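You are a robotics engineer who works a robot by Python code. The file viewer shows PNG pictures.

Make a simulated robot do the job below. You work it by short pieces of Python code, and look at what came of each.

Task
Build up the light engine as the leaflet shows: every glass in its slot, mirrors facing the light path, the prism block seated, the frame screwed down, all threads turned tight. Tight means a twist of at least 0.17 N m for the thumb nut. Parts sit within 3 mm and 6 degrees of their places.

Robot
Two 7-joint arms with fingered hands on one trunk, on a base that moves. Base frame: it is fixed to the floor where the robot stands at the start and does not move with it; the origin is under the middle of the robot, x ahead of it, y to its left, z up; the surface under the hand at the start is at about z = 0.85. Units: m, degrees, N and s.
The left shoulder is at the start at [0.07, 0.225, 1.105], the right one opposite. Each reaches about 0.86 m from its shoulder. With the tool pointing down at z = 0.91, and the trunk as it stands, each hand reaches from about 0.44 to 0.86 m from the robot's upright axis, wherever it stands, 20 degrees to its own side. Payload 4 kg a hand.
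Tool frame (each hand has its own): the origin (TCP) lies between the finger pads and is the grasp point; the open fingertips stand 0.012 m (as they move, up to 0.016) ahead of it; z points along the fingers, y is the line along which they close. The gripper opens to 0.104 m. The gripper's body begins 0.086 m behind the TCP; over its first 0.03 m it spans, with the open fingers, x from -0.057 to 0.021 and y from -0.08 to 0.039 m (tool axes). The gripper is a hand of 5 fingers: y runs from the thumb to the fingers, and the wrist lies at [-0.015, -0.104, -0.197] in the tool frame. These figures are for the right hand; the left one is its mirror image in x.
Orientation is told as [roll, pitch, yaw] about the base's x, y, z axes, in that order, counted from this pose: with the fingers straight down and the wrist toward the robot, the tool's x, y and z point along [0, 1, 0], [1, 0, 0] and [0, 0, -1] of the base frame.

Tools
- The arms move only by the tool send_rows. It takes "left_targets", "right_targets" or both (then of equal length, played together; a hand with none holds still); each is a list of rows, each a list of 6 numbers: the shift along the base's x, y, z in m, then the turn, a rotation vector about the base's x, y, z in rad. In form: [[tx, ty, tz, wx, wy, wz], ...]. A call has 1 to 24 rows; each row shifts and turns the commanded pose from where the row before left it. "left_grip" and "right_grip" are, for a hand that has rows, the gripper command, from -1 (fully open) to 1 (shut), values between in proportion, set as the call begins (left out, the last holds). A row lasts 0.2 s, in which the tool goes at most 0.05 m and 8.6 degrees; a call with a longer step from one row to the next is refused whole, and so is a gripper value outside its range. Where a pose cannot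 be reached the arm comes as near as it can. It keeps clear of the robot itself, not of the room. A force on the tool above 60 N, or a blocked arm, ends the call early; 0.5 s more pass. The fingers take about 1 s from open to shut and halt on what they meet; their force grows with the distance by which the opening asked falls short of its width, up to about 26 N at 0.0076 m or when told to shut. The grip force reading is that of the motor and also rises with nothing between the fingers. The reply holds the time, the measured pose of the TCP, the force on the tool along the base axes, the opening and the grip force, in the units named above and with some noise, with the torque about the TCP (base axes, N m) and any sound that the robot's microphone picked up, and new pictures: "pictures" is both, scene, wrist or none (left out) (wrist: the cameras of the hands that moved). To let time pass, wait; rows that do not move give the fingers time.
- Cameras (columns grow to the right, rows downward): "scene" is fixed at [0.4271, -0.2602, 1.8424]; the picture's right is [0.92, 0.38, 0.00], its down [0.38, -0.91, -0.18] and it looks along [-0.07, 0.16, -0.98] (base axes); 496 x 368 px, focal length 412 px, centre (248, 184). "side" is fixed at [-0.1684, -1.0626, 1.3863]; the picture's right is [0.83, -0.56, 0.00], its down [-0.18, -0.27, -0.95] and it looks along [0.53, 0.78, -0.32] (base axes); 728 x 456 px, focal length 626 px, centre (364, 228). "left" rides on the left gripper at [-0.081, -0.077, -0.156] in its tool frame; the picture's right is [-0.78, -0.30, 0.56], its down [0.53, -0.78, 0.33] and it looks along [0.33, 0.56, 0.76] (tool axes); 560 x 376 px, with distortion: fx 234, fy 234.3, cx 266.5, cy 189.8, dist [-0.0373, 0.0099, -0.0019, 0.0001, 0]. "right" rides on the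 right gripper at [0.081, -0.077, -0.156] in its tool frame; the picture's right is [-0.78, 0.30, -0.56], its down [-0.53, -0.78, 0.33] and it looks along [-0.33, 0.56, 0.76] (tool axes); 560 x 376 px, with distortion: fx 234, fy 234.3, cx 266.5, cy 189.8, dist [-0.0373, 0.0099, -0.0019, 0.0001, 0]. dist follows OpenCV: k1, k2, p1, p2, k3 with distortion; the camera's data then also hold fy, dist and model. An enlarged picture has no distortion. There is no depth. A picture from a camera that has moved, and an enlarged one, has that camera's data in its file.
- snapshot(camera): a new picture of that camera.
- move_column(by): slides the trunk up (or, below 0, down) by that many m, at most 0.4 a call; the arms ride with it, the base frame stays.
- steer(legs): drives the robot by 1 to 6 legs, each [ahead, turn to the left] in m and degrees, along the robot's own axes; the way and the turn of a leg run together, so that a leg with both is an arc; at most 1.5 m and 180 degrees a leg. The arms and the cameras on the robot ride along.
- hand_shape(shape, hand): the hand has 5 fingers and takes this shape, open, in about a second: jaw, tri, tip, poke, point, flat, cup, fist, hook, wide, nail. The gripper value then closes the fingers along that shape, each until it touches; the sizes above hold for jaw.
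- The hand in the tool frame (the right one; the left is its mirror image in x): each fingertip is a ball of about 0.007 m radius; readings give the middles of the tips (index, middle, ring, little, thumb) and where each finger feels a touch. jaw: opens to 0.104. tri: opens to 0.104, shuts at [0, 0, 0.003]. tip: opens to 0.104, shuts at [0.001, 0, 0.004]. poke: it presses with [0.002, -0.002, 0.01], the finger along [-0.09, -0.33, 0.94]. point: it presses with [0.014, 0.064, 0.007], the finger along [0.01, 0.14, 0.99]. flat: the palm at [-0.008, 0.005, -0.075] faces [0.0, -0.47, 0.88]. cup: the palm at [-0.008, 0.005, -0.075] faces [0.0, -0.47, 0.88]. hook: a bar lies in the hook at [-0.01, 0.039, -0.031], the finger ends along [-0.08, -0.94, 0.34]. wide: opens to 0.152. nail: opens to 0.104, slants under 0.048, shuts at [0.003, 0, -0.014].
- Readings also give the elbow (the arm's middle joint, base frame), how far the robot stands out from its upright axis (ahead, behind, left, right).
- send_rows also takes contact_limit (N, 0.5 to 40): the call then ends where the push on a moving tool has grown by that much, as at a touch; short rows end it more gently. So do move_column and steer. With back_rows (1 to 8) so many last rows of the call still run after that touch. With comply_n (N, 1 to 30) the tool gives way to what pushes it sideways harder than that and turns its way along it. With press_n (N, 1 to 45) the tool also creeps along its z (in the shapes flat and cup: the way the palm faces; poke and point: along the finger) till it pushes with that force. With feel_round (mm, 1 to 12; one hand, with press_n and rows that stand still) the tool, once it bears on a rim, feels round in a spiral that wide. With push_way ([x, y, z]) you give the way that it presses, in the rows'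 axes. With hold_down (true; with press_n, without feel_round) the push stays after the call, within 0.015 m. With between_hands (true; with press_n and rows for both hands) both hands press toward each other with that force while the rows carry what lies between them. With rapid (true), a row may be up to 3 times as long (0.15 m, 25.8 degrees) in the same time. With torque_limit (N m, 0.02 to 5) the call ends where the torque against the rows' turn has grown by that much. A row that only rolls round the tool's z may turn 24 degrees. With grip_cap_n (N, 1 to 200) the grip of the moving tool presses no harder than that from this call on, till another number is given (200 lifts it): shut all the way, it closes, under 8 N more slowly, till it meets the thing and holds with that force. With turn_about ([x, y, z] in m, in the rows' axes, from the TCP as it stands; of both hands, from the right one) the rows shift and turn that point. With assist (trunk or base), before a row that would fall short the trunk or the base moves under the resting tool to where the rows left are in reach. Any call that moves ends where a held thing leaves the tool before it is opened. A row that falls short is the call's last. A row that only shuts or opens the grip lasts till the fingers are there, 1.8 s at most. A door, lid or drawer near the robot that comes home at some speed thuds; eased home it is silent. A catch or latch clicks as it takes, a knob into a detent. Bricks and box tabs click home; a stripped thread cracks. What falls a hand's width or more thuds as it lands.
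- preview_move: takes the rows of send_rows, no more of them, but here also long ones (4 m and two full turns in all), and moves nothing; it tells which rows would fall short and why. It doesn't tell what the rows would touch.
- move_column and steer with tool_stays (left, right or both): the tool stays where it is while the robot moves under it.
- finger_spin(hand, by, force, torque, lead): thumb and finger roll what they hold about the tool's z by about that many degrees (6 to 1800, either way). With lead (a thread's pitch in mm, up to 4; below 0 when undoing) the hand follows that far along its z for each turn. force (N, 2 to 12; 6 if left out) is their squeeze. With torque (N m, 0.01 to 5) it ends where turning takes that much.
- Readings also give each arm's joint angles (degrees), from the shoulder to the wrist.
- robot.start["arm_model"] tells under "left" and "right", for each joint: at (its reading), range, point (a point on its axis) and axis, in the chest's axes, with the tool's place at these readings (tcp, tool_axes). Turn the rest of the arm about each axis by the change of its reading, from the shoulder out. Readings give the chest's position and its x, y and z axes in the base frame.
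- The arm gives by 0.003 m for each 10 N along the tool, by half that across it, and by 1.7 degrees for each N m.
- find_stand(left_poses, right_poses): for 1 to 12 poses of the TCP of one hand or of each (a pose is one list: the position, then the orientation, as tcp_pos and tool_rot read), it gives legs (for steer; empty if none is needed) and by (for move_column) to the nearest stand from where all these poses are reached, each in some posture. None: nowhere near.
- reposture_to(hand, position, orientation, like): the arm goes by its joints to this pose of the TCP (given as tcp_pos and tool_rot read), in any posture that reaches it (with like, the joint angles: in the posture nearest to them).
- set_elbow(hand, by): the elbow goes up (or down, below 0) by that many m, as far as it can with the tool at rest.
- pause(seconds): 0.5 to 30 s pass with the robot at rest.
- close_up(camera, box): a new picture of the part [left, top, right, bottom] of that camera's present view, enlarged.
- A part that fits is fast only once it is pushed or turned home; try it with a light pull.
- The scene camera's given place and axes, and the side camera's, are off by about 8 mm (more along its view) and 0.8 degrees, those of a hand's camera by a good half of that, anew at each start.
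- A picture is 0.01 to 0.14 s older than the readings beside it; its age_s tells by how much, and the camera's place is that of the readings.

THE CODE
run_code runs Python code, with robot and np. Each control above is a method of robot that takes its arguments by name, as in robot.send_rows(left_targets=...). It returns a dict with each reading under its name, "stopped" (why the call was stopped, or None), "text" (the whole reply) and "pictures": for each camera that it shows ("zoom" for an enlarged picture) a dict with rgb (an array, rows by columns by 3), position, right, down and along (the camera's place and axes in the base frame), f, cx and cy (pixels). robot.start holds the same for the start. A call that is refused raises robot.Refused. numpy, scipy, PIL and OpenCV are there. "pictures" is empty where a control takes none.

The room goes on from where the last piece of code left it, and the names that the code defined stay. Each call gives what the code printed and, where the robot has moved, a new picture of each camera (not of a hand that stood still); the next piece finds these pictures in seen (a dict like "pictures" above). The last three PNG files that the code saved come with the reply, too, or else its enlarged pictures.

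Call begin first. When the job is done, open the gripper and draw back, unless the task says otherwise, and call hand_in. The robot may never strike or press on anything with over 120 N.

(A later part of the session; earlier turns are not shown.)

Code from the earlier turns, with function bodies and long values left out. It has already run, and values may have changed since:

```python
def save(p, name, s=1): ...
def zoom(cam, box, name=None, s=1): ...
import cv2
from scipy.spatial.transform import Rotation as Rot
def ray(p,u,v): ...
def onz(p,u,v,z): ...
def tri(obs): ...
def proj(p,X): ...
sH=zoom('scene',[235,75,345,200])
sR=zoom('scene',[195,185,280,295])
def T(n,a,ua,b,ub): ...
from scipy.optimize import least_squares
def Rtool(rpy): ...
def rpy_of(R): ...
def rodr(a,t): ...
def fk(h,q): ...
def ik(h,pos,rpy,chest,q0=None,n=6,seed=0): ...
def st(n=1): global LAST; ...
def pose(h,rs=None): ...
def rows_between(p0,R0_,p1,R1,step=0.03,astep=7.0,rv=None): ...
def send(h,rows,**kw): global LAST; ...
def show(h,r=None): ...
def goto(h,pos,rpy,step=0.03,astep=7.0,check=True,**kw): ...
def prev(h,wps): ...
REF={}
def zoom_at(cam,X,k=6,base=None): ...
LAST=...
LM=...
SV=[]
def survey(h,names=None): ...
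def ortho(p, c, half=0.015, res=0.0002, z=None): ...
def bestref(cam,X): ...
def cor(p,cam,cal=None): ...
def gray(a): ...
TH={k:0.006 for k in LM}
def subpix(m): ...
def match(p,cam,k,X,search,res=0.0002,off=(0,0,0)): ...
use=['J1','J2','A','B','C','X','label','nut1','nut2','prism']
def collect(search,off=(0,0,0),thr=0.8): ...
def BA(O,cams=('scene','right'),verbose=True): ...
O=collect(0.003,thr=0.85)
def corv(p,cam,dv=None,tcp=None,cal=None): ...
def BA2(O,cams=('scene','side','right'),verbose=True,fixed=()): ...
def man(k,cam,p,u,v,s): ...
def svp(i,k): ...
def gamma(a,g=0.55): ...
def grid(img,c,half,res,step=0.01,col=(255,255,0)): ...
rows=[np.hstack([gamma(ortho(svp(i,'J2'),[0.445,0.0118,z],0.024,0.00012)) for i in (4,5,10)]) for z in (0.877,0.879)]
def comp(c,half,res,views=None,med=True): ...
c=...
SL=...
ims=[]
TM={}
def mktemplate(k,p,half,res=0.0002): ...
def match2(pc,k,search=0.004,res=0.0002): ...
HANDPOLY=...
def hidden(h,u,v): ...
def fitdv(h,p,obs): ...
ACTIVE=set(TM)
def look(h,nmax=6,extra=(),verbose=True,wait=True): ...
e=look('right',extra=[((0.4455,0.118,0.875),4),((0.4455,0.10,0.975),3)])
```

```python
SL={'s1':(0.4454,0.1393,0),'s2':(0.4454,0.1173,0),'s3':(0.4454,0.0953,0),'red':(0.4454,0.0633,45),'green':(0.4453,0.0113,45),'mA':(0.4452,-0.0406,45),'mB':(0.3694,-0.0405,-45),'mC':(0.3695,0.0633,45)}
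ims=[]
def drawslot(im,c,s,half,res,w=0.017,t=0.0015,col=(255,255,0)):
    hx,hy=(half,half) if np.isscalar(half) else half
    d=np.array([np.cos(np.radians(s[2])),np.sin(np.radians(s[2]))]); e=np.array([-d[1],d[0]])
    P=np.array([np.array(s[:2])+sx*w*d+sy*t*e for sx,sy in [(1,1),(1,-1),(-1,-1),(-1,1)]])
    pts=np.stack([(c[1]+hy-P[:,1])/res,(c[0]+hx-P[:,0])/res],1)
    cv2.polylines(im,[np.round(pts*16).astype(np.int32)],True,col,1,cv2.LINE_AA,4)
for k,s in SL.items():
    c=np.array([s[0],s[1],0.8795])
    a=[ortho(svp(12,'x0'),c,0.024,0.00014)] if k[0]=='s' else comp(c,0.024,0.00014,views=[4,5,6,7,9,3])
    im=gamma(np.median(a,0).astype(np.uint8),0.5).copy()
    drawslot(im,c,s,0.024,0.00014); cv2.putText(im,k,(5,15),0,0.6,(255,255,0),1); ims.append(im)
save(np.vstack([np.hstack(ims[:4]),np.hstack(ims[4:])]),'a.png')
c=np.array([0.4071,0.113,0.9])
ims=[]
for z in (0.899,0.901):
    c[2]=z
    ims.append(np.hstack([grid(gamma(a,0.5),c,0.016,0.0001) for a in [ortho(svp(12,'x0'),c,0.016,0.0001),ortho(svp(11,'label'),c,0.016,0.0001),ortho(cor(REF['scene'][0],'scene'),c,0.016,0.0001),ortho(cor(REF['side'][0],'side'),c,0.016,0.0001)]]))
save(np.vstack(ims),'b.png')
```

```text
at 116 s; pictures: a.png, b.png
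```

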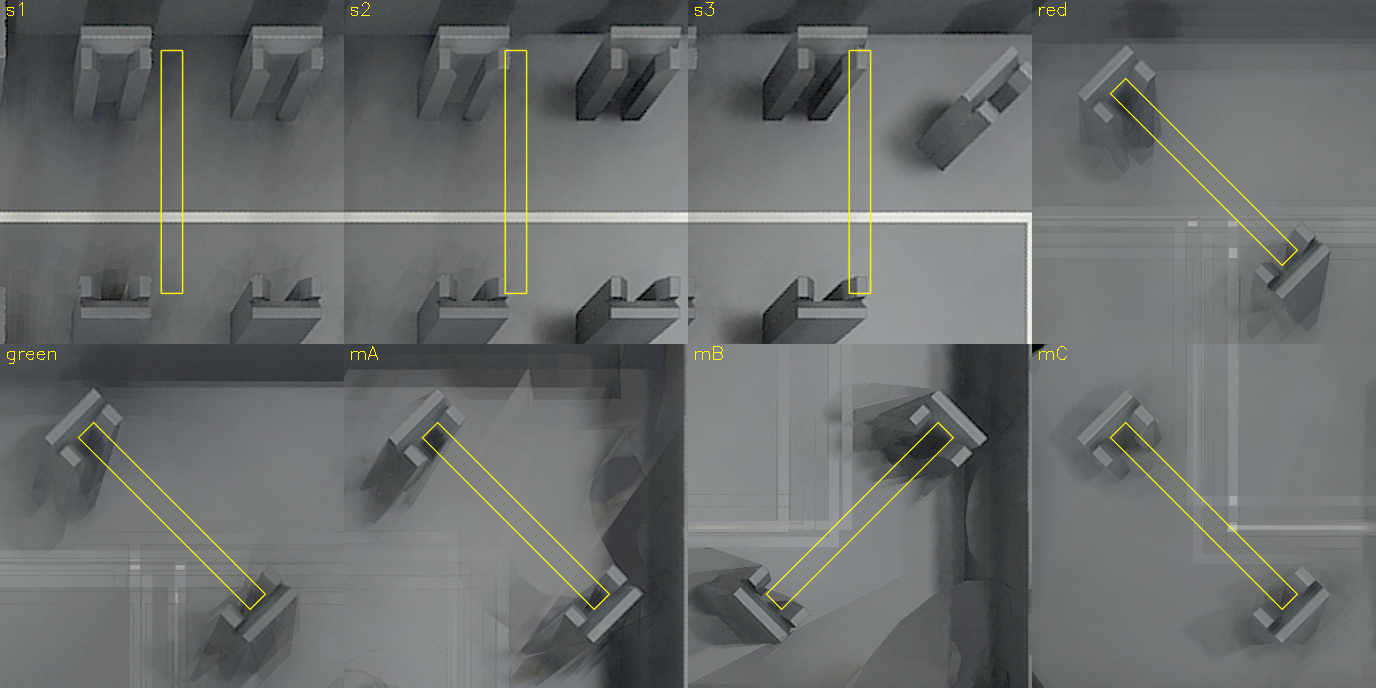

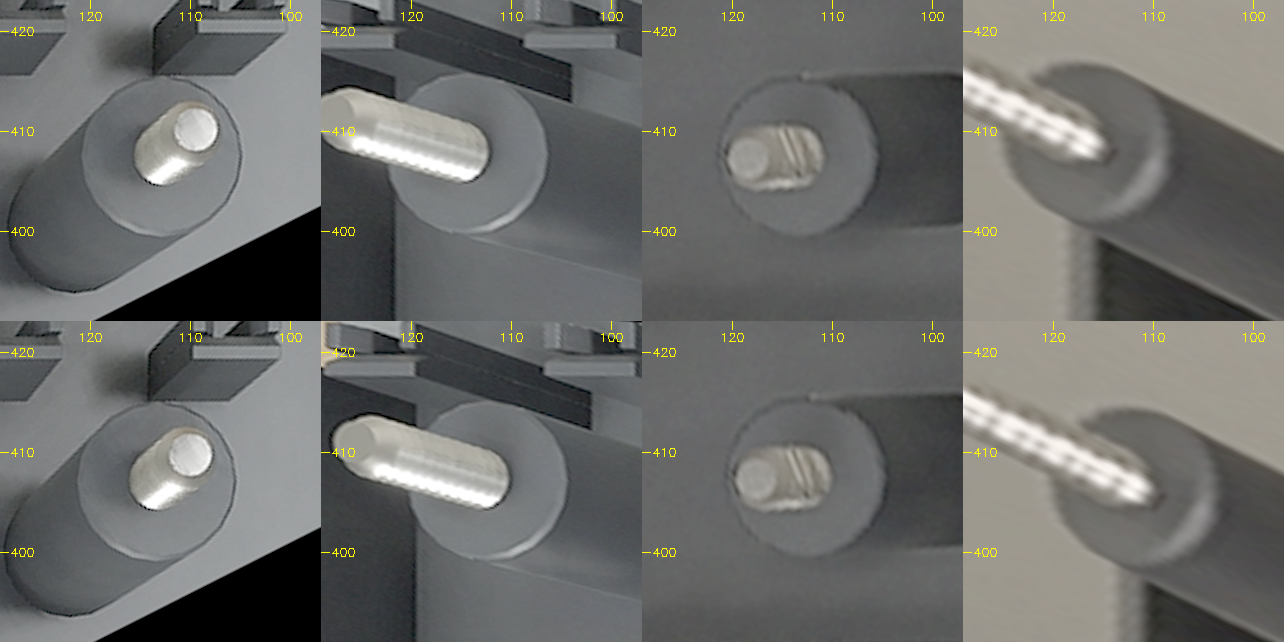

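```python
SL.update(s1=(0.4454,0.1473,0),s2=(0.4454,0.1233,0),s3=(0.4454,0.0993,0))
SIDE=cor(robot.start['pictures']['side'],'side'); SCENE=cor(robot.start['pictures']['scene'],'scene')
def up(p,s):
    q=dict(p); q['rgb']=cv2.resize(p['rgb'],None,fx=s,fy=s,interpolation=cv2.INTER_CUBIC); q['f']=p['f']*s
    if 'fy' in p: q['fy']=p['fy']*s
    q['cx']=(p['cx']+.5)*s-.5; q['cy']=(p['cy']+.5)*s-.5; return q
def pl(p,P,col=(255,255,0),closed=True):
    cv2.polylines(p['rgb'],[np.round(proj(p,P)*16).astype(np.int32)],closed,col,1,cv2.LINE_AA,4)
def ball(p,c,r,col=(0,255,255)):
    d=c-p['position']; d=d/np.linalg.norm(d); a=np.cross(d,[0.3,0.2,1]); a/=np.linalg.norm(a); b=np.cross(d,a)
    t=np.linspace(0,2*np.pi,40)[:,None]; pl(p,c+r*(np.cos(t)*a+np.sin(t)*b),col)
def tips(e,h=None):
    h=h or e['h']; f=np.array(LAST[h+'_fingertips']); return e['pt']+e['Rt']@f[0], e['pt']+e['Rt']@f[4]
def wz(e,X,k):
    return corv(zoom_at(e['h'],X,k,corv(e['full'],e['h'],e['dv'],e['p'])),e['h'],e['dv'],e['p'])
def fz(cam,X,k=6): return cor(zoom_at(cam,X,k,SIDE if cam=='side' else SCENE),cam)
def crop(p,X,w,h):
    u,v=np.round(proj(p,X)[0]).astype(int); H,W=p['rgb'].shape[:2]
    u0=int(np.clip(u-w//2,0,max(0,W-w))); v0=int(np.clip(v-h//2,0,max(0,H-h)))
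    q=dict(p); q['rgb']=p['rgb'][v0:v0+h,u0:u0+w].copy(); q['cx']=p['cx']-u0; q['cy']=p['cy']-v0; return q
e=look('right'); ti,tt=tips(e)
a=up(wz(e,e['pt'],4),2); a['rgb']=gamma(a['rgb'],0.6); ball(a,ti,0.007); ball(a,tt,0.0078); save(a,'a.png')
b=crop(up(fz('side',e['pt']),4),e['pt'],1000,700); b['rgb']=gamma(b['rgb'],0.5); ball(b,ti,0.007); ball(b,tt,0.0078); save(b,'b.png')
```

```text
look 13 right true [0.445  0.099  0.9746] [-0.38  0.13  5.28] dv [-0.8  0.3  0.6] ['label', 'C', 'J1'] err 0.09
at 122 s; pictures: scene, side, a.png, b.png
```

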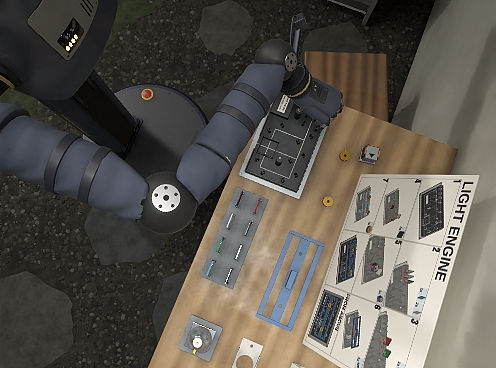

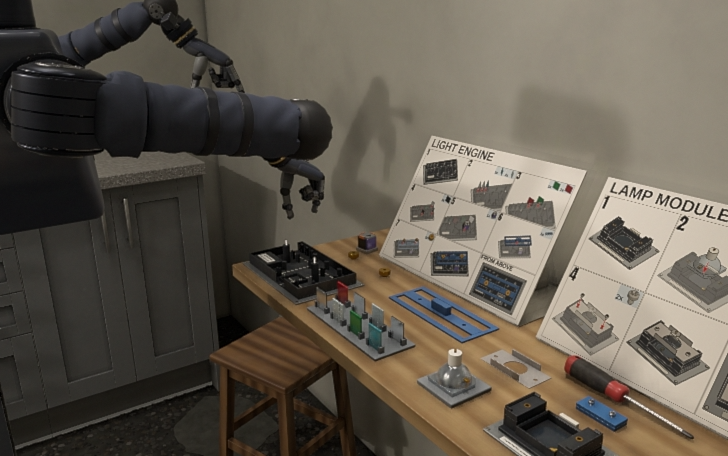

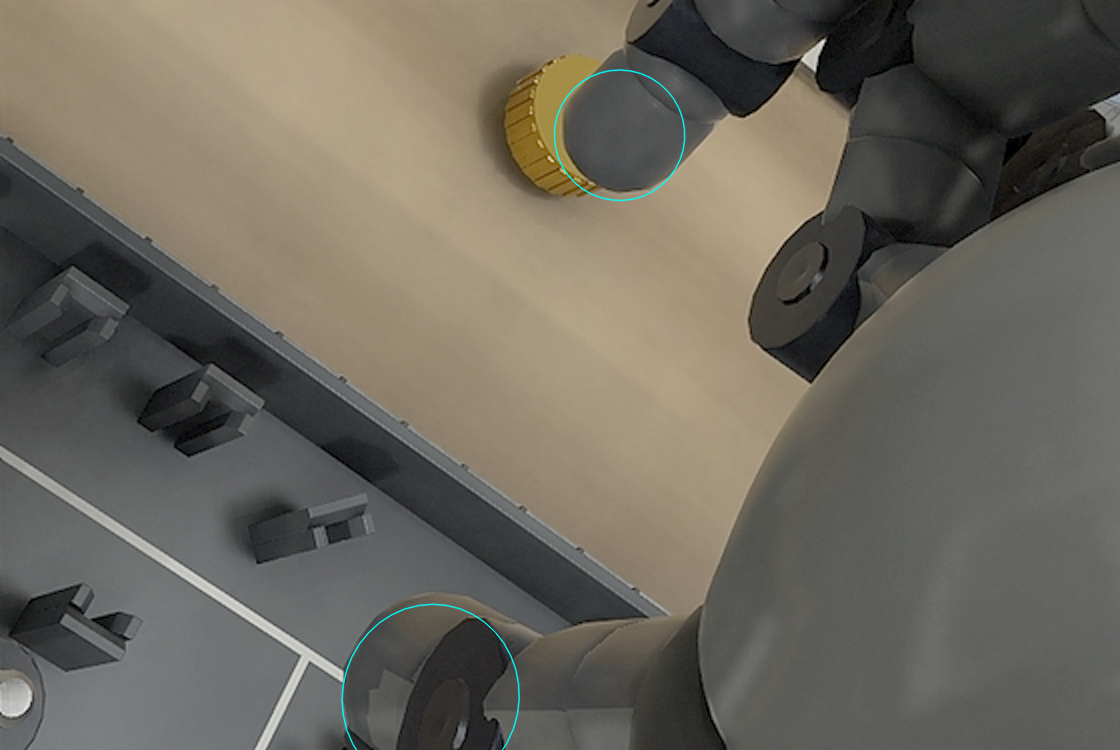

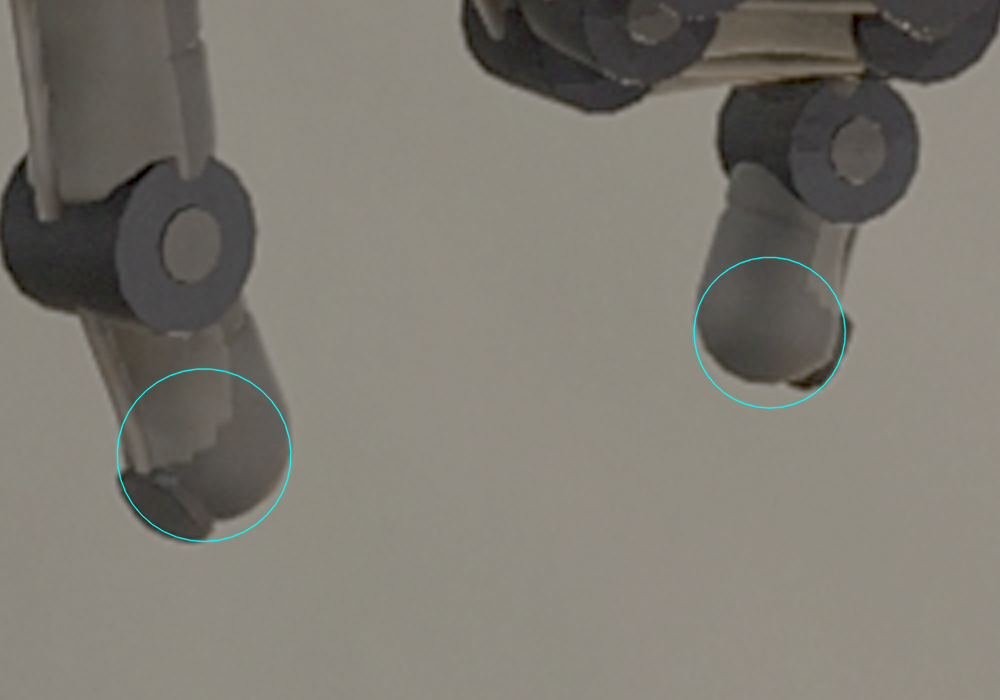

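```python
TOFF={'right':np.array([0,0,-0.0017]),'left':np.zeros(3)}
def tips(e,h=None):
    h=h or e['h']; f=np.array(LAST[h+'_fingertips'])+TOFF[h]; return e['pt']+e['Rt']@f[0], e['pt']+e['Rt']@f[4]
RK={'m1':(0.3547,-0.134),'fly1':(0.3547,-0.191),'green':(0.3546,-0.249),'teal':(0.3545,-0.306),'red':(0.3998,-0.134),'m2':(0.3997,-0.191),'fly2':(0.3997,-0.249),'m3':(0.3996,-0.306)}
RV=[]
goto('right',[0.43,0.0,1.0],[0,0,40])
for P in [[0.44,-0.12,0.98,0,0,60],[0.45,-0.22,0.98,0,0,90],[0.43,-0.27,0.98,0,0,20]]:
    goto('right',P[:3],P[3:]); show('right')
    e=look('right',nmax=8,extra=[((0.377,y,0.88),4) for y in (-0.134,-0.191,-0.249,-0.306)]+[((0.5357,-0.198,0.8555),4),((0.51,-0.17,0.8555),4),((0.5357,-0.324,0.8555),4)]); RV.append(len(SV)-1)
save(SV[RV[0]]['z']['x0'],'a.png',2); save(SV[RV[1]]['z']['x2'],'b.png',2); save(SV[RV[2]]['z']['x1'],'c.png',2)
```

```text
right pos [0.4414, -0.119, 0.9776] rot [0.0, -0.1, 60.0] F [0.5, 0.3, 0.3] T [-0.02, -0.01, 0.02] w 0.0464 gf 0.0 q [82, 45, -97, 96, 90, -42, -12] t 127.4
look 14 right true [ 0.4418 -0.1224  0.9808] [-0.18 -0.03 59.93] dv [ 0.4 -2.2  0.1] ['B', 'A', 'X', 'J2', 'C', 'label', 'nut1', 'prism'] err 0.08
right pos [0.4494, -0.2206, 0.9793] rot [0.3, 0.1, 90.0] F [0.3, 0.1, -1.2] T [-0.01, -0.03, -0.01] w 0.0464 gf 0.0 q [77, 47, -86, 76, 118, -67, -71] t 133.4
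look 15 right true [ 0.45   -0.2205  0.9794] [ 0.29  0.17 89.87] dv [ 0.6 -0.1  0.1] ['B', 'X', 'C', 'label'] err 0.08
right pos [0.43, -0.2706, 0.9796] rot [0.1, -0.1, 19.9] F [0.1, 0.5, 0.2] T [-0.01, 0.0, 0.0] w 0.0464 gf 0.1 q [85, 65, -102, 108, 61, -43, 36] t 139.7
look 16 right true [ 0.4305 -0.2709  0.9798] [-0.11 -0.01 20.07] dv [ 0.3 -0.3  0. ] ['nut2'] err 0.01
at 143 s; pictures: scene, right, side, a.png, b.png, c.png
```

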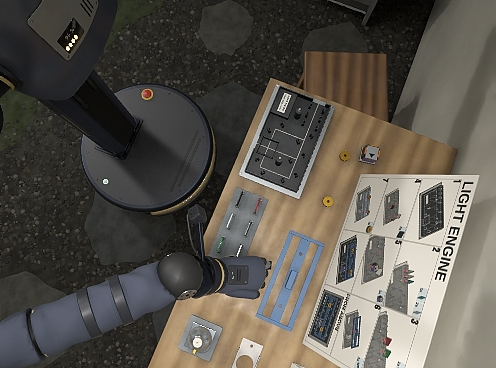

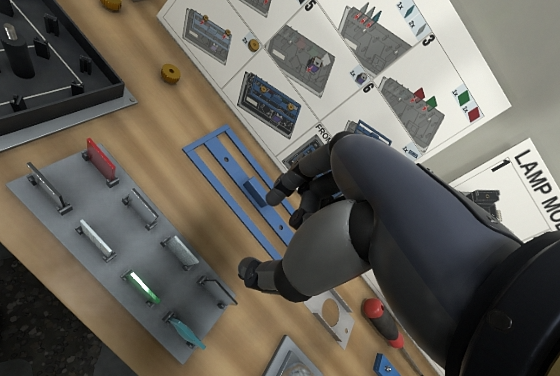

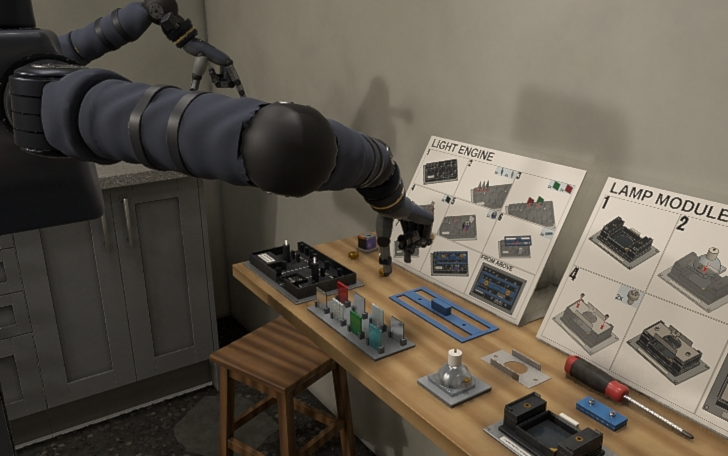

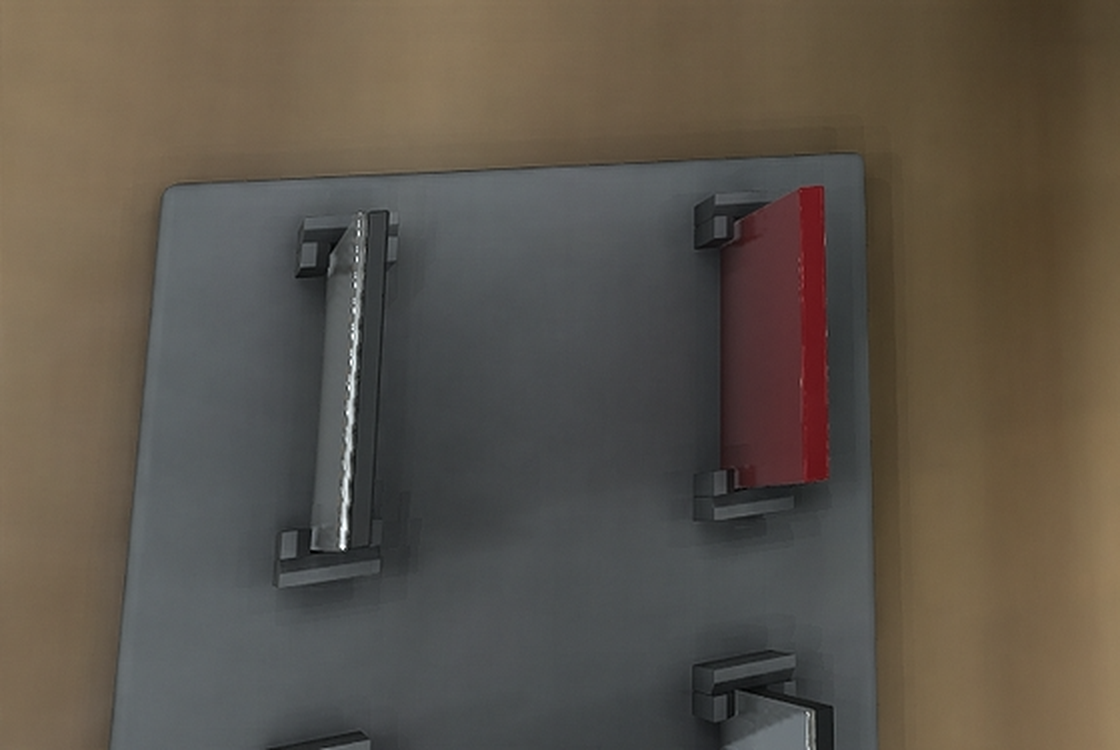

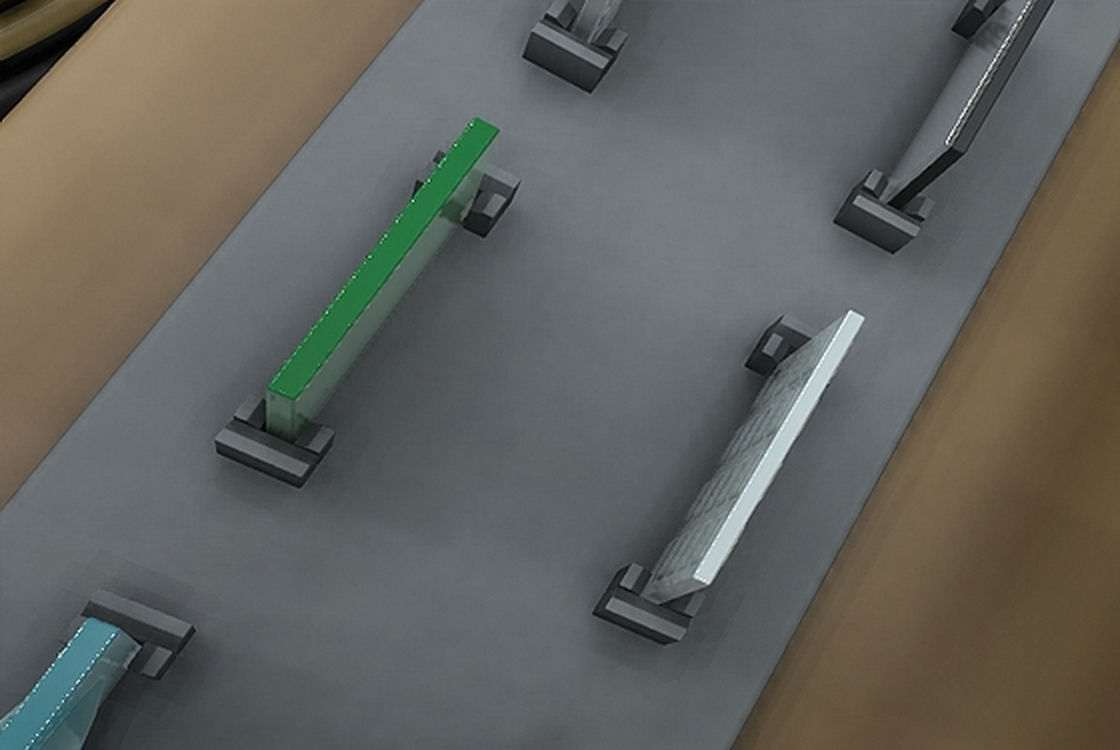

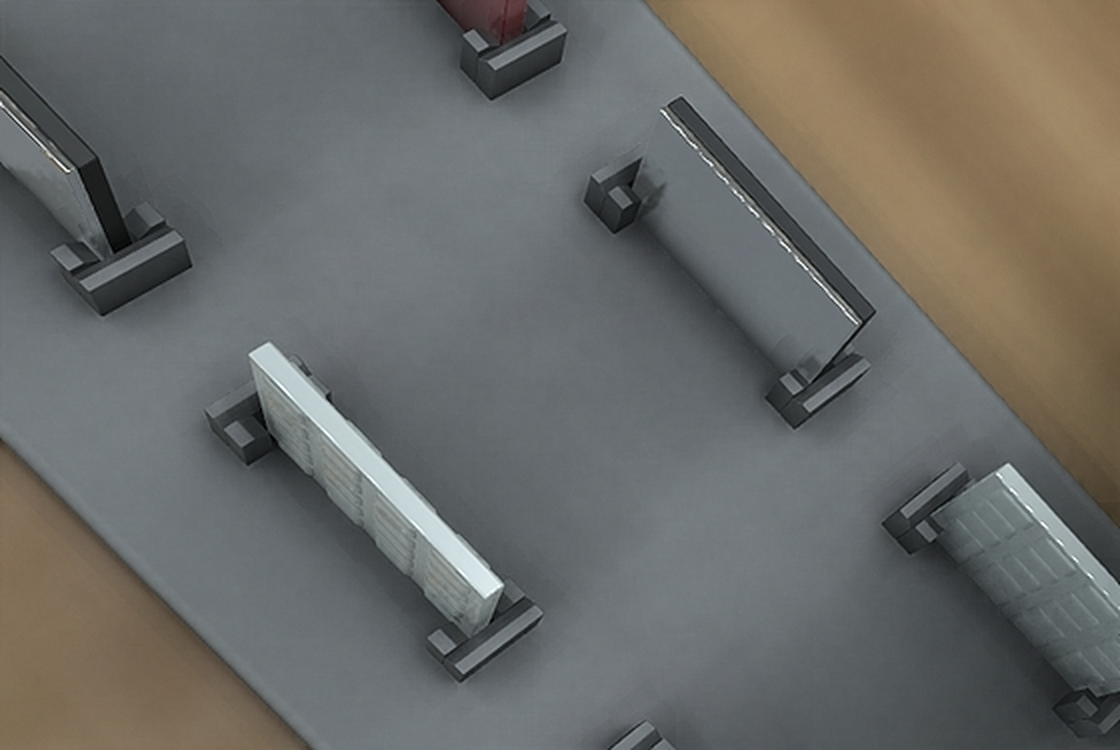

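```python
def bestz(i,c):
    best=None
    for k in SV[i]['z']:
        p=svp(i,k); u,v=proj(p,c)[0]; m=min(u,v,560-u,376-v)
        if best is None or m>best[0]: best=(m,p)
    return best[1]
RK={'m1':(0.3547,-0.134),'fly1':(0.3547,-0.1913),'green':(0.3546,-0.2487),'teal':(0.3545,-0.306),'red':(0.3998,-0.134),'m2':(0.3997,-0.1913),'fly2':(0.3997,-0.2487),'m3':(0.3996,-0.306)}
def rackfig(z):
    rows=[]
    for k,s in RK.items():
        c=np.array([s[0],s[1],z]); row=[]
        for p in [cor(bestref('scene',c),'scene'),bestz(14,c),bestz(15,c),cor(bestref('side',c),'side')]:
            im=gamma(ortho(p,c,(0.007,0.021),0.00012),0.7).copy(); drawslot(im,c,(s[0],s[1],90),(0.007,0.021),0.00012); row.append(im)
        cv2.putText(row[0],k,(5,15),0,0.6,(255,255,0),1); rows.append(np.hstack(row))
    return np.vstack(rows)
save(rackfig(0.8975),'a.png')
```

```text
at 143 s; pictures: a.png
```

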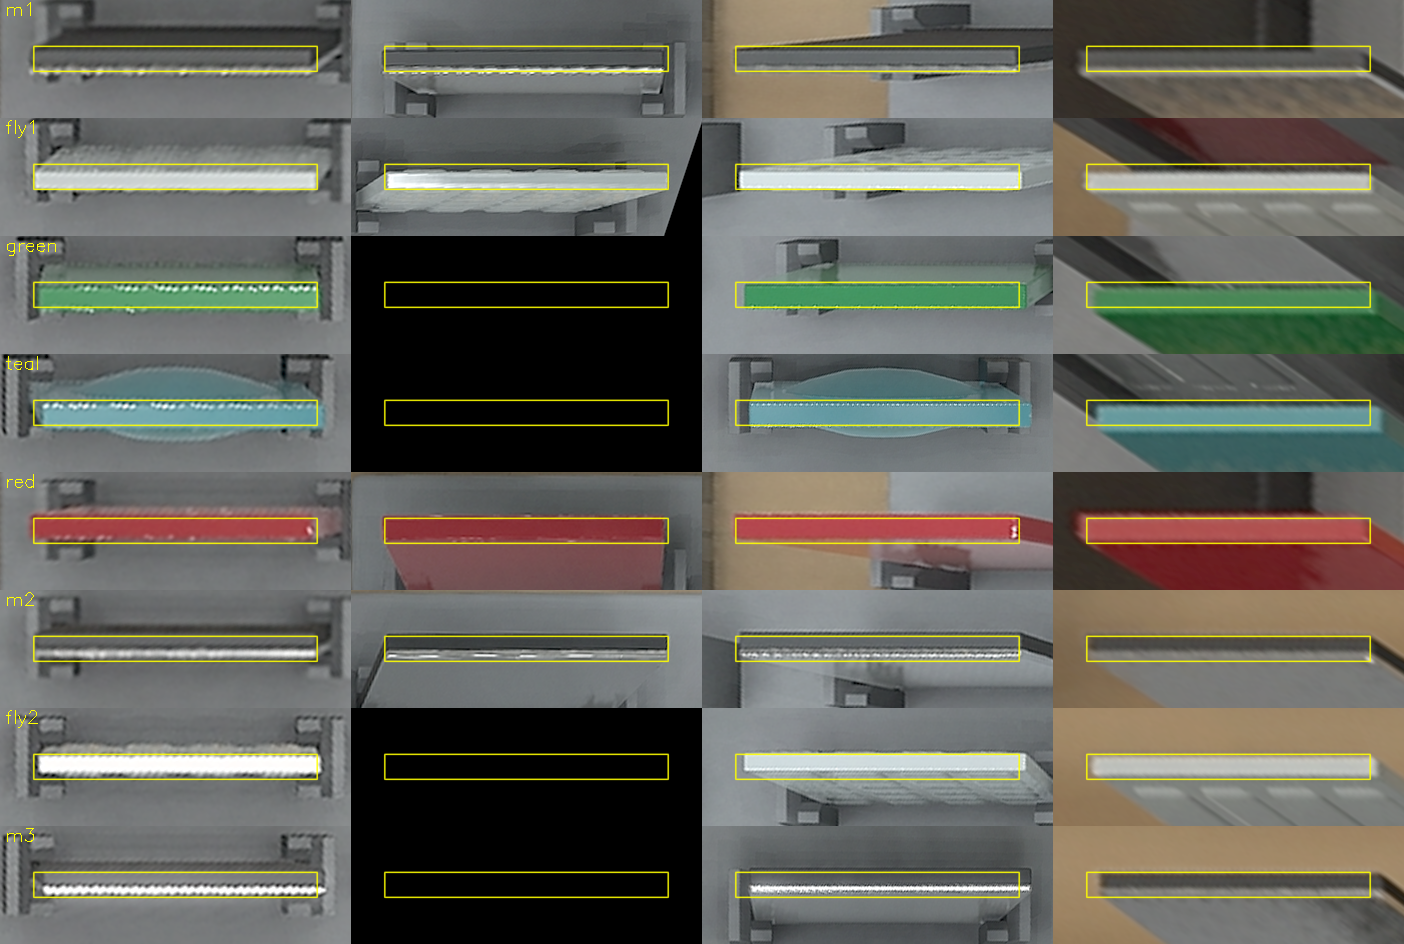

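```python
RK={'m1':(0.3545,-0.1335),'fly1':(0.3545,-0.1915),'green':(0.3544,-0.2493),'teal':(0.3543,-0.3072),'red':(0.3998,-0.1336),'m2':(0.3999,-0.1914),'fly2':(0.3997,-0.2494),'m3':(0.3997,-0.3073)}
ZTOP=0.8977
sRc=cor(sR,'scene'); sHc=cor(sH,'scene')
NEW={'sNR':np.r_[LM['sNR'][:2],0.8558],'sFR':np.r_[LM['sFR'][:2],0.8558],'sNL':np.r_[LM['sNL'][:2],0.8558],'sFL':np.array([0.4818,0.1727,0.8558]),
 'rNL':onz(sRc,639/2.6,16/2.6,0.8572),'rFL':onz(sRc,914/2.6,128/2.6,0.8572),'rFR':onz(sRc,602/2.6,905/2.6,0.8572),'fNL':onz(sRc,1103/2.6,388/2.6,0.8555),'inlet':np.array([0.4454,0.163,0.8597])}
NEW['rNR']=NEW['rNL']+NEW['rFR']-NEW['rFL']
ims=[]
for k,X in NEW.items():
    LM[k]=X; p=cor(bestref('scene',X),'scene'); mktemplate(k,p,0.007); ims.append(ortho(p,X,0.007,0.0001)); print(k,X)
save(np.hstack(ims),'a.png')
for k in NEW:
    ob=[]
    for i,e in enumerate(SV):
        p=bestz(i,LM[k]); u,v=proj(p,LM[k])[0]
        if not(50<u<510 and 50<v<326) or (LM[k]-p['position'])@p['along']<0: continue
        uv,s=match2(p,k,0.003)
        if s>0.85: ob.append((p,uv[0],uv[1]))
    p=cor(bestref('scene',LM[k]),'scene'); ob.append((p,*proj(p,LM[k])[0]))
    if len(ob)>2:
        X,er=tri(ob); print(k,len(ob),np.round((X-LM[k])*1000,2),np.array(er))
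    else: print(k,len(ob))
```

```text
sNR [ 0.3321 -0.0732  0.8558]
sFR [ 0.4816 -0.0735  0.8558]
sNL [0.3321 0.1728 0.8558]
sFL [0.4818 0.1727 0.8558]
rNL [ 0.3362 -0.1069  0.8572]
rFL [ 0.4186 -0.1073  0.8572]
rFR [ 0.4185 -0.3325  0.8572]
fNL [ 0.4929 -0.1542  0.8555]
inlet [0.4454 0.163  0.8597]
rNR [ 0.3362 -0.3321  0.8572]
sNR 2
sFR 2
sNL 1
sFL 1
rNL 2
rFL 1
rFR 1
fNL 1
inlet 3 [-0.07  0.46 -0.47] [0.14 0.16 0.25]
rNR 1
at 143 s; pictures: a.png
```

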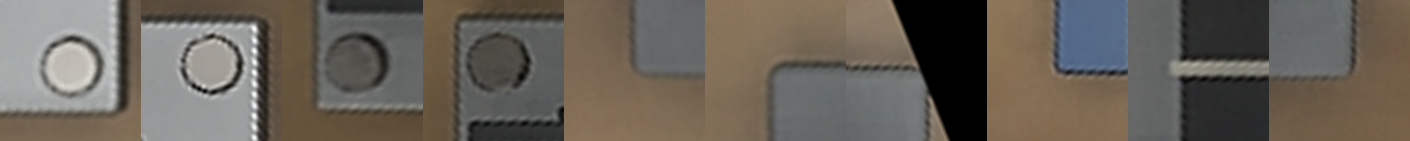

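```python
ACTIVE=set(use)|{'inlet'}
LM['inlet']=np.array([0.4454,0.163,0.8597])
def settle(h,tol=0.00015,nmax=8):
    p0,_=pose(h)
    for i in range(nmax):
        st(); p,_=pose(h)
        if np.linalg.norm(p-p0)<tol: break
        p0=p
    return p
DV={'right':np.zeros(6),'left':np.zeros(6)}
def fine(h,pos,rpy,tol=0.0003,n=4,step=0.02,dv=None,verbose=False,**kw):
    dv=DV[h] if dv is None else dv
    pt=np.array(pos)-dv[:3]; Rt=Rot.from_rotvec(-dv[3:]).as_matrix()@Rtool(rpy)
    for i in range(n):
        p,R=pose(h); ea=np.degrees(np.linalg.norm(Rot.from_matrix(Rt@R.T).as_rotvec()))
        if verbose: print('  err',np.round((p-pt)*1000,2),round(ea,2))
        if np.linalg.norm(p-pt)<tol and ea<0.35: break
        send(h,rows_between(p,R,pt,Rt,step),**kw)
        if LAST['stopped']: return False
        settle(h)
    p,R=pose(h)
    if verbose: print('  final',np.round((p-pt)*1000,2))
    return True
def glassbox(c,yaw,top,R=None,w=0.017,t=0.0015,H=0.04):
    d=np.array([np.cos(np.radians(yaw)),np.sin(np.radians(yaw)),0]); n=np.array([-d[1],d[0],0]); c=np.array([c[0],c[1],top])
    return np.array([c+sx*w*d+sy*t*n+[0,0,-sz*H] for sz in (0,1) for sx,sy in [(1,1),(1,-1),(-1,-1),(-1,1)]])
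def drawbox(p,B,col=(255,255,0),only_top=False):
    pl(p,B[:4],col)
    if not only_top:
        pl(p,B[4:],col)
        for i in range(4): pl(p,B[[i,i+4]],col,False)
k='fly1'; g=RK[k]
goto('right',[g[0],g[1]+0.001,0.96],[0,0,90],grip=0.25); settle('right')
fine('right',[g[0],g[1]+0.001,0.917],[0,0,90],verbose=True); show('right'); print(LAST['right_fingertips'])
e=look('right'); ti,tt=tips(e); print(ti,tt)
a=up(wz(e,[g[0],g[1],0.9],4),2); a['rgb']=gamma(a['rgb'],0.7); ball(a,ti,0.007); ball(a,tt,0.0078)
for kk in RK: drawbox(a,glassbox(RK[kk],90,ZTOP),only_top=True)
save(a,'a.png')
b=up(fz('side',e['pt']),1.6); b['rgb']=gamma(b['rgb'],0.7); ball(b,ti,0.007); ball(b,tt,0.0078); save(b,'b.png')
```

```text
err [ 1.  -0.6 42.8] 0.3
  err [-2.6 -1.  -1.4] 0.14
  err [0.4 1.5 0.4] 0.25
  err [-0.2 -0.5 -0.4] 0.28
  final [0.3 0.7 0.6]
right pos [0.3548, -0.1898, 0.9176] rot [0.0, -0.2, 89.8] F [0.0, 0.6, -0.1] T [0.0, -0.02, -0.04] w 0.0382 gf 0.1 q [73, 56, -96, 97, 112, -49, -63] t 157.4
[[0.0004, 0.0265, 0.0037], [-0.0091, -0.0038, -0.0469], [-0.025, -0.0066, -0.0558], [-0.0368, -0.008, -0.0615], [0.0007, -0.0264, 0.0031]]
look 17 right true [ 0.3552 -0.1896  0.9184] [-0.02 -0.27 89.87] dv [0.4 0.2 0.8] ['B', 'X', 'C', 'label'] err 0.03
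[ 0.3548 -0.1631  0.9166] [ 0.3544 -0.216   0.9169]
at 160 s; pictures: scene, right, side, a.png, b.png
```

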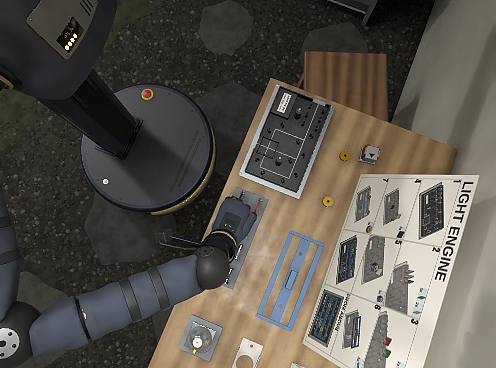

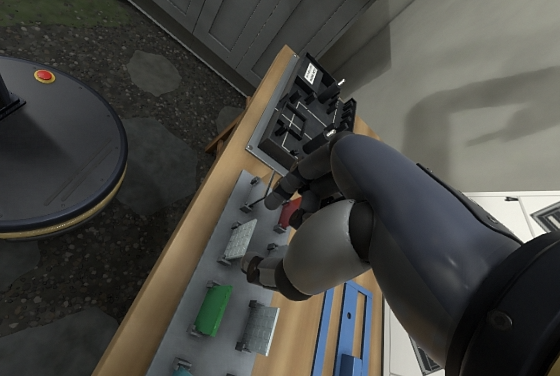

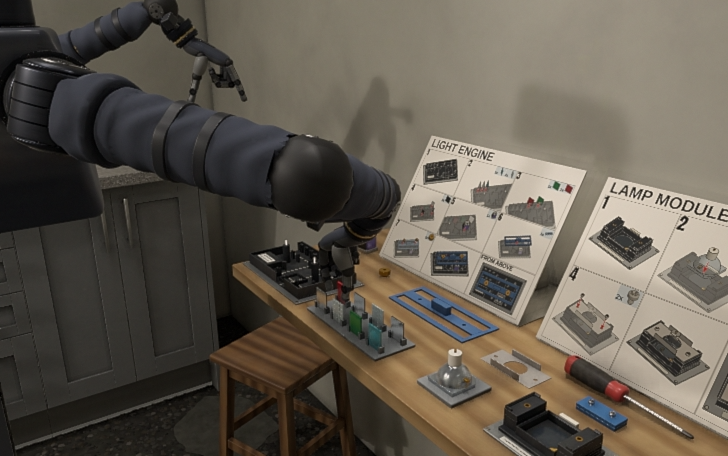

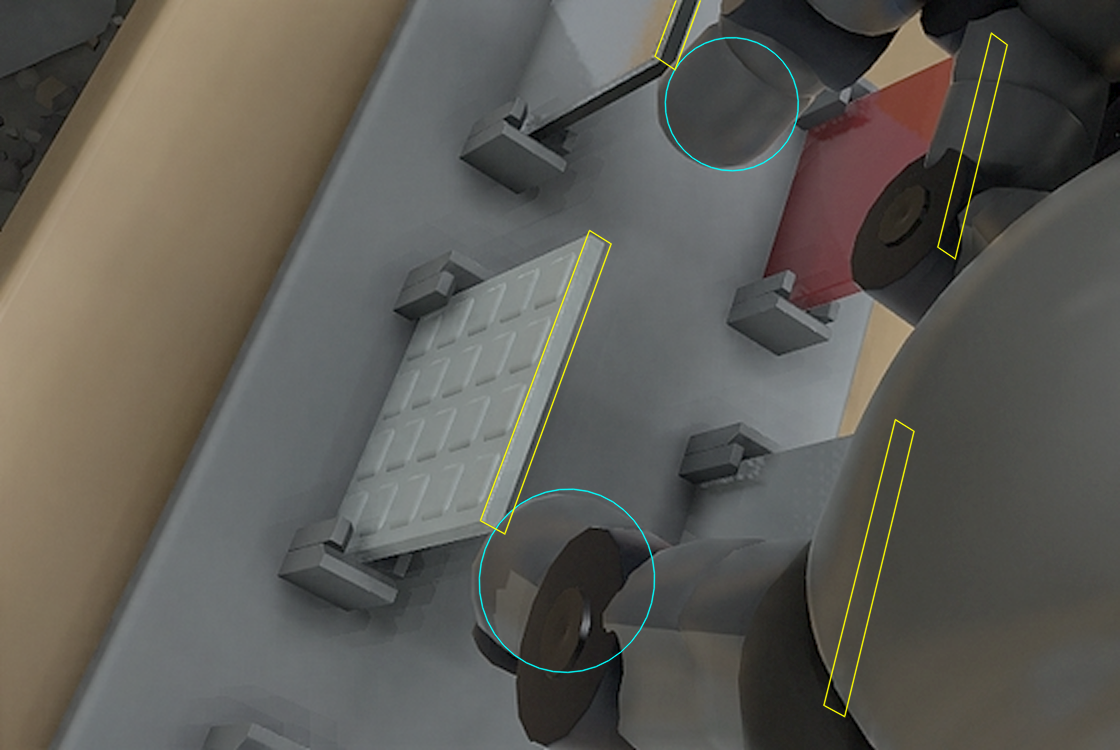

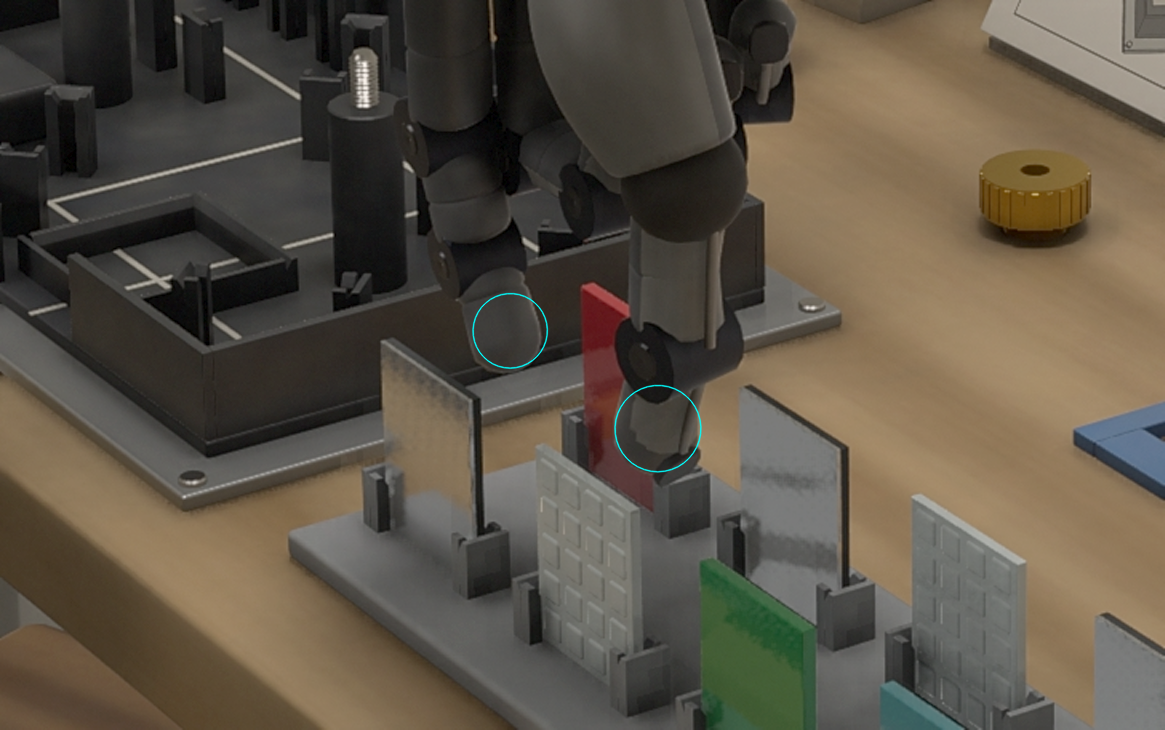

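```python
def fine(h,pos,rpy,tol=0.0004,n=5,step=0.005,dv=None,verbose=False,**kw):
    dv=DV[h] if dv is None else dv
    pt=np.array(pos)-dv[:3]; Rt=Rot.from_rotvec(-dv[3:]).as_matrix()@Rtool(rpy); log=[]
    ok=True
    for i in range(n):
        p,R=pose(h); rv=Rot.from_matrix(Rt@R.T).as_rotvec(); ea=np.degrees(np.linalg.norm(rv)); d=pt-p
        log.append(np.round(-d*1000,1).tolist())
        if np.linalg.norm(d)<tol and ea<0.5: break
        if np.linalg.norm(d)<0.003 and ea<1: d=d*0.6; rv=rv*0.6
        send(h,rows_between(p,R,p+d,None,step,4,rv=rv),**kw)
        if LAST['stopped']: ok=False; break
        settle(h)
    p,R=pose(h)
    if verbose: print('  errs',log,'final',np.round((p-pt)*1000,2))
    return ok
FX={'right':0.001,'left':-0.001}
def tipsm(e,w=None):
    h=e['h']; w=LAST[h+'_grip_width'] if w is None else w
    return [e['pt']+e['Rt']@(np.array([FX[h],y,0.0034])+TOFF[h]) for y in (w/2+0.007-0.0003,-w/2-0.0078-0.0003)]
DV['right']=e['dv'].copy()
tgt=np.array([g[0]+0.001,g[1]+0.0003,0.909])
fine('right',tgt,[0,0,90],verbose=True)
tgt[2]=0.8932
fine('right',tgt,[0,0,90],step=0.003,verbose=True,contact_limit=3); show('right')
def pickview(h,g,yaw=90,top=None,names=('a.png','b.png')):
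    e=look(h); ti,tt=tipsm(e); top=ZTOP if top is None else top
    a=up(wz(e,[g[0],g[1],top-0.012],4.5),1.6); a['rgb']=gamma(a['rgb'],0.7); ball(a,ti,0.007); ball(a,tt,0.0078)
    drawbox(a,glassbox(g,yaw,top),only_top=True); save(a,names[0])
    b=crop(up(fz('side',[g[0],g[1],top]),2.5),[g[0],g[1],top],800,600); b['rgb']=gamma(b['rgb'],0.7); ball(b,ti,0.007); ball(b,tt,0.0078); save(b,names[1])
    return e
e=pickview('right',g)
```

```text
errs [[-0.3, 1.6, 9.4], [-0.4, -0.9, 0.1], [0.1, -0.5, 1.1], [1.4, 2.0, -0.6], [-0.1, -1.3, 0.1]] final [-0.92  0.42 -0.16]
  errs [[-0.9, 0.4, 15.6], [2.5, -0.9, 0.1], [0.4, -1.0, -0.6], [-0.3, 1.6, -0.7], [-0.8, 0.4, -0.2]] final [-1.22 -1.48  1.74]
right pos [0.3539, -0.1929, 0.8941] rot [0.1, 0.0, 90.0] F [-0.9, 0.5, 0.7] T [-0.01, -0.02, 0.03] w 0.0382 gf 0.1 q [72, 54, -98, 95, 113, -47, -66] t 182.9
look 18 right true [ 0.3539 -0.1926  0.8946] [ 0.1  -0.07 90.01] dv [0.  0.3 0.6] ['X', 'C', 'label'] err 0.08
at 186 s; pictures: scene, right, side, a.png, b.png
```

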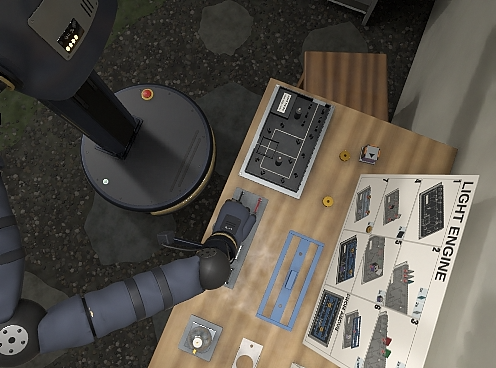

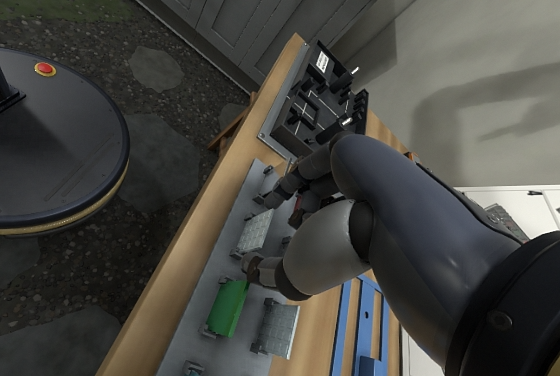

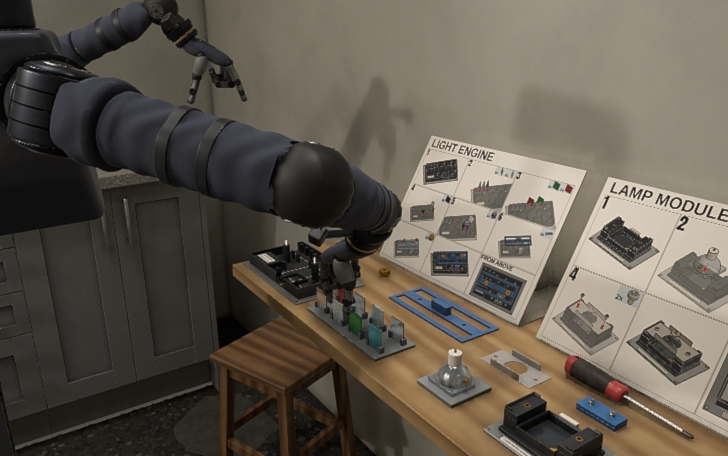

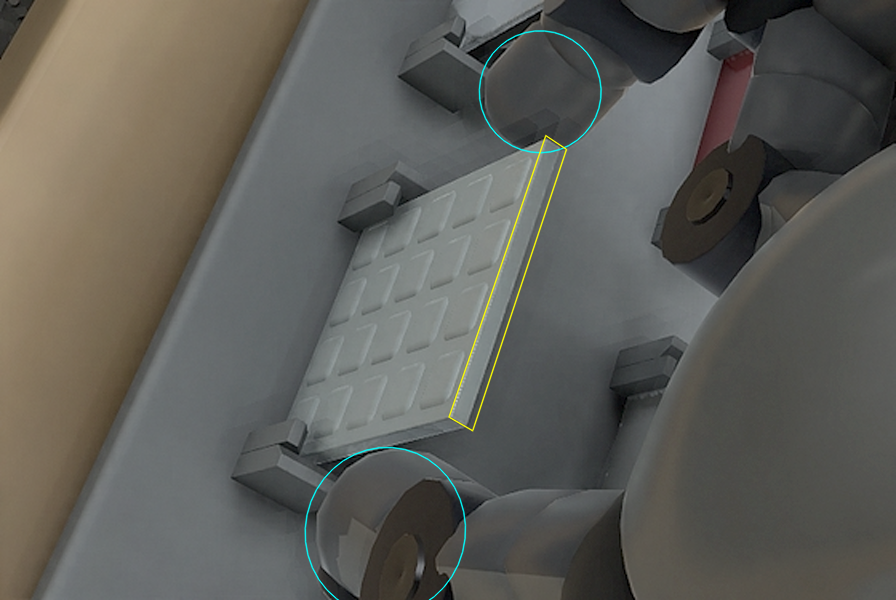

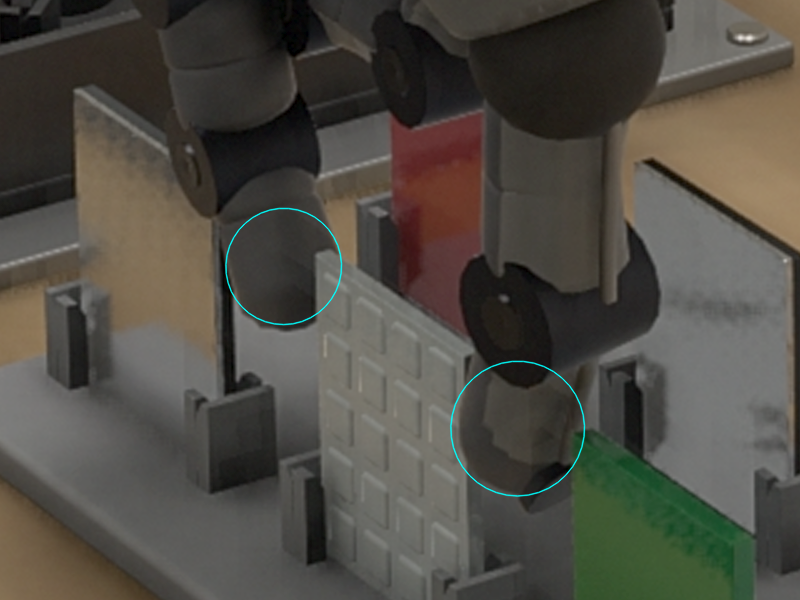

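```python
for i,e_ in enumerate(SV):
    f=e_['full']; Rc=np.stack([f['right'],f['down'],f['along']],1); M=e_['R'].T@Rc
    if i==0: M0=M
    q=np.array(e_['q']); pf,Rf,_=fk('right',q)
    print(i,np.round(e_['R'].T@(f['position']-e_['p'])*1000,2),np.round(np.degrees(Rot.from_matrix(M@M0.T).as_rotvec()),2),'zoom drift',np.round(np.max([np.abs(z['position']-f['position']).max() for z in e_['z'].values()])*1000,2),'dv tool',np.round(e_['R'].T@e_['dv'][:3]*1000,2))
```

```text
0 [  83.93  -77.3  -155.87] [ 0. -0.  0.] zoom drift 0.2 dv tool [-0.8  -0.47  0.09]
1 [  81.97  -77.58 -155.38] [ 0.05  0.18 -0.06] zoom drift 0.2 dv tool [-0.28  0.43 -0.32]
2 [  81.84  -77.22 -157.76] [ 0.08  0.08 -0.06] zoom drift 0.2 dv tool [ 0.08  0.03 -0.07]
3 [  84.25  -77.75 -156.94] [-0.01  0.1  -0.05] zoom drift 0.3 dv tool [-0.79 -0.14 -0.05]
4 [  80.28  -76.9  -157.56] [ 0.03  0.15 -0.08] zoom drift 0.1 dv tool [ 0.7  -0.36 -0.08]
5 [  81.48  -79.52 -156.58] [ 0.06  0.07 -0.09] zoom drift 0.2 dv tool [0.32 0.55 0.17]
6 [  81.59  -78.57 -156.36] [0.1  0.08 0.09] zoom drift 0.1 dv tool [-0.32  0.41  0.01]
7 [  79.11  -76.67 -156.43] [ 0.09  0.17 -0.09] zoom drift 0.1 dv tool [ 0.86 -0.96 -0.65]
8 [  82.48  -78.72 -157.34] [ 0.18  0.18 -0.14] zoom drift 0.1 dv tool [-0.31  0.29 -0.08]
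9 [  81.74  -78.54 -157.71] [ 0.01  0.06 -0.01] zoom drift 0.4 dv tool [0.33 0.19 0.52]
10 [  81.75  -77.79 -156.55] [ 0.15  0.13 -0.03] zoom drift 0.2 dv tool [-0.78 -0.29 -0.3 ]
11 [  81.34  -78.1  -159.7 ] [0.12 0.11 0.09] zoom drift 0.1 dv tool [0.83 0.17 0.98]
12 [  81.84  -77.1  -156.68] [0.12 0.12 0.08] zoom drift 0.3 dv tool [ 0.59 -1.12 -1.31]
13 [  81.46  -77.61 -156.64] [0.02 0.12 0.09] zoom drift 0.0 dv tool [ 0.36 -0.73 -0.61]
14 [  83.35  -75.76 -155.65] [0.02 0.17 0.01] zoom drift 0.1 dv tool [-1.44 -1.69 -0.15]
15 [  83.09  -77.69 -157.2 ] [ 0.03  0.13 -0.01] zoom drift 0.1 dv tool [-0.56 -0.09 -0.08]
16 [  82.91  -78.6  -156.54] [0.06 0.23 0.05] zoom drift 0.1 dv tool [-0.4   0.15 -0.03]
17 [  81.33  -76.84 -156.37] [0.07 0.3  0.02] zoom drift 0.0 dv tool [-0.38  0.22 -0.84]
18 [  80.47  -76.5  -155.96] [0.13 0.13 0.  ] zoom drift 0.1 dv tool [-0.02  0.27 -0.63]
at 186 s; pictures: none, as the robot has not moved
```

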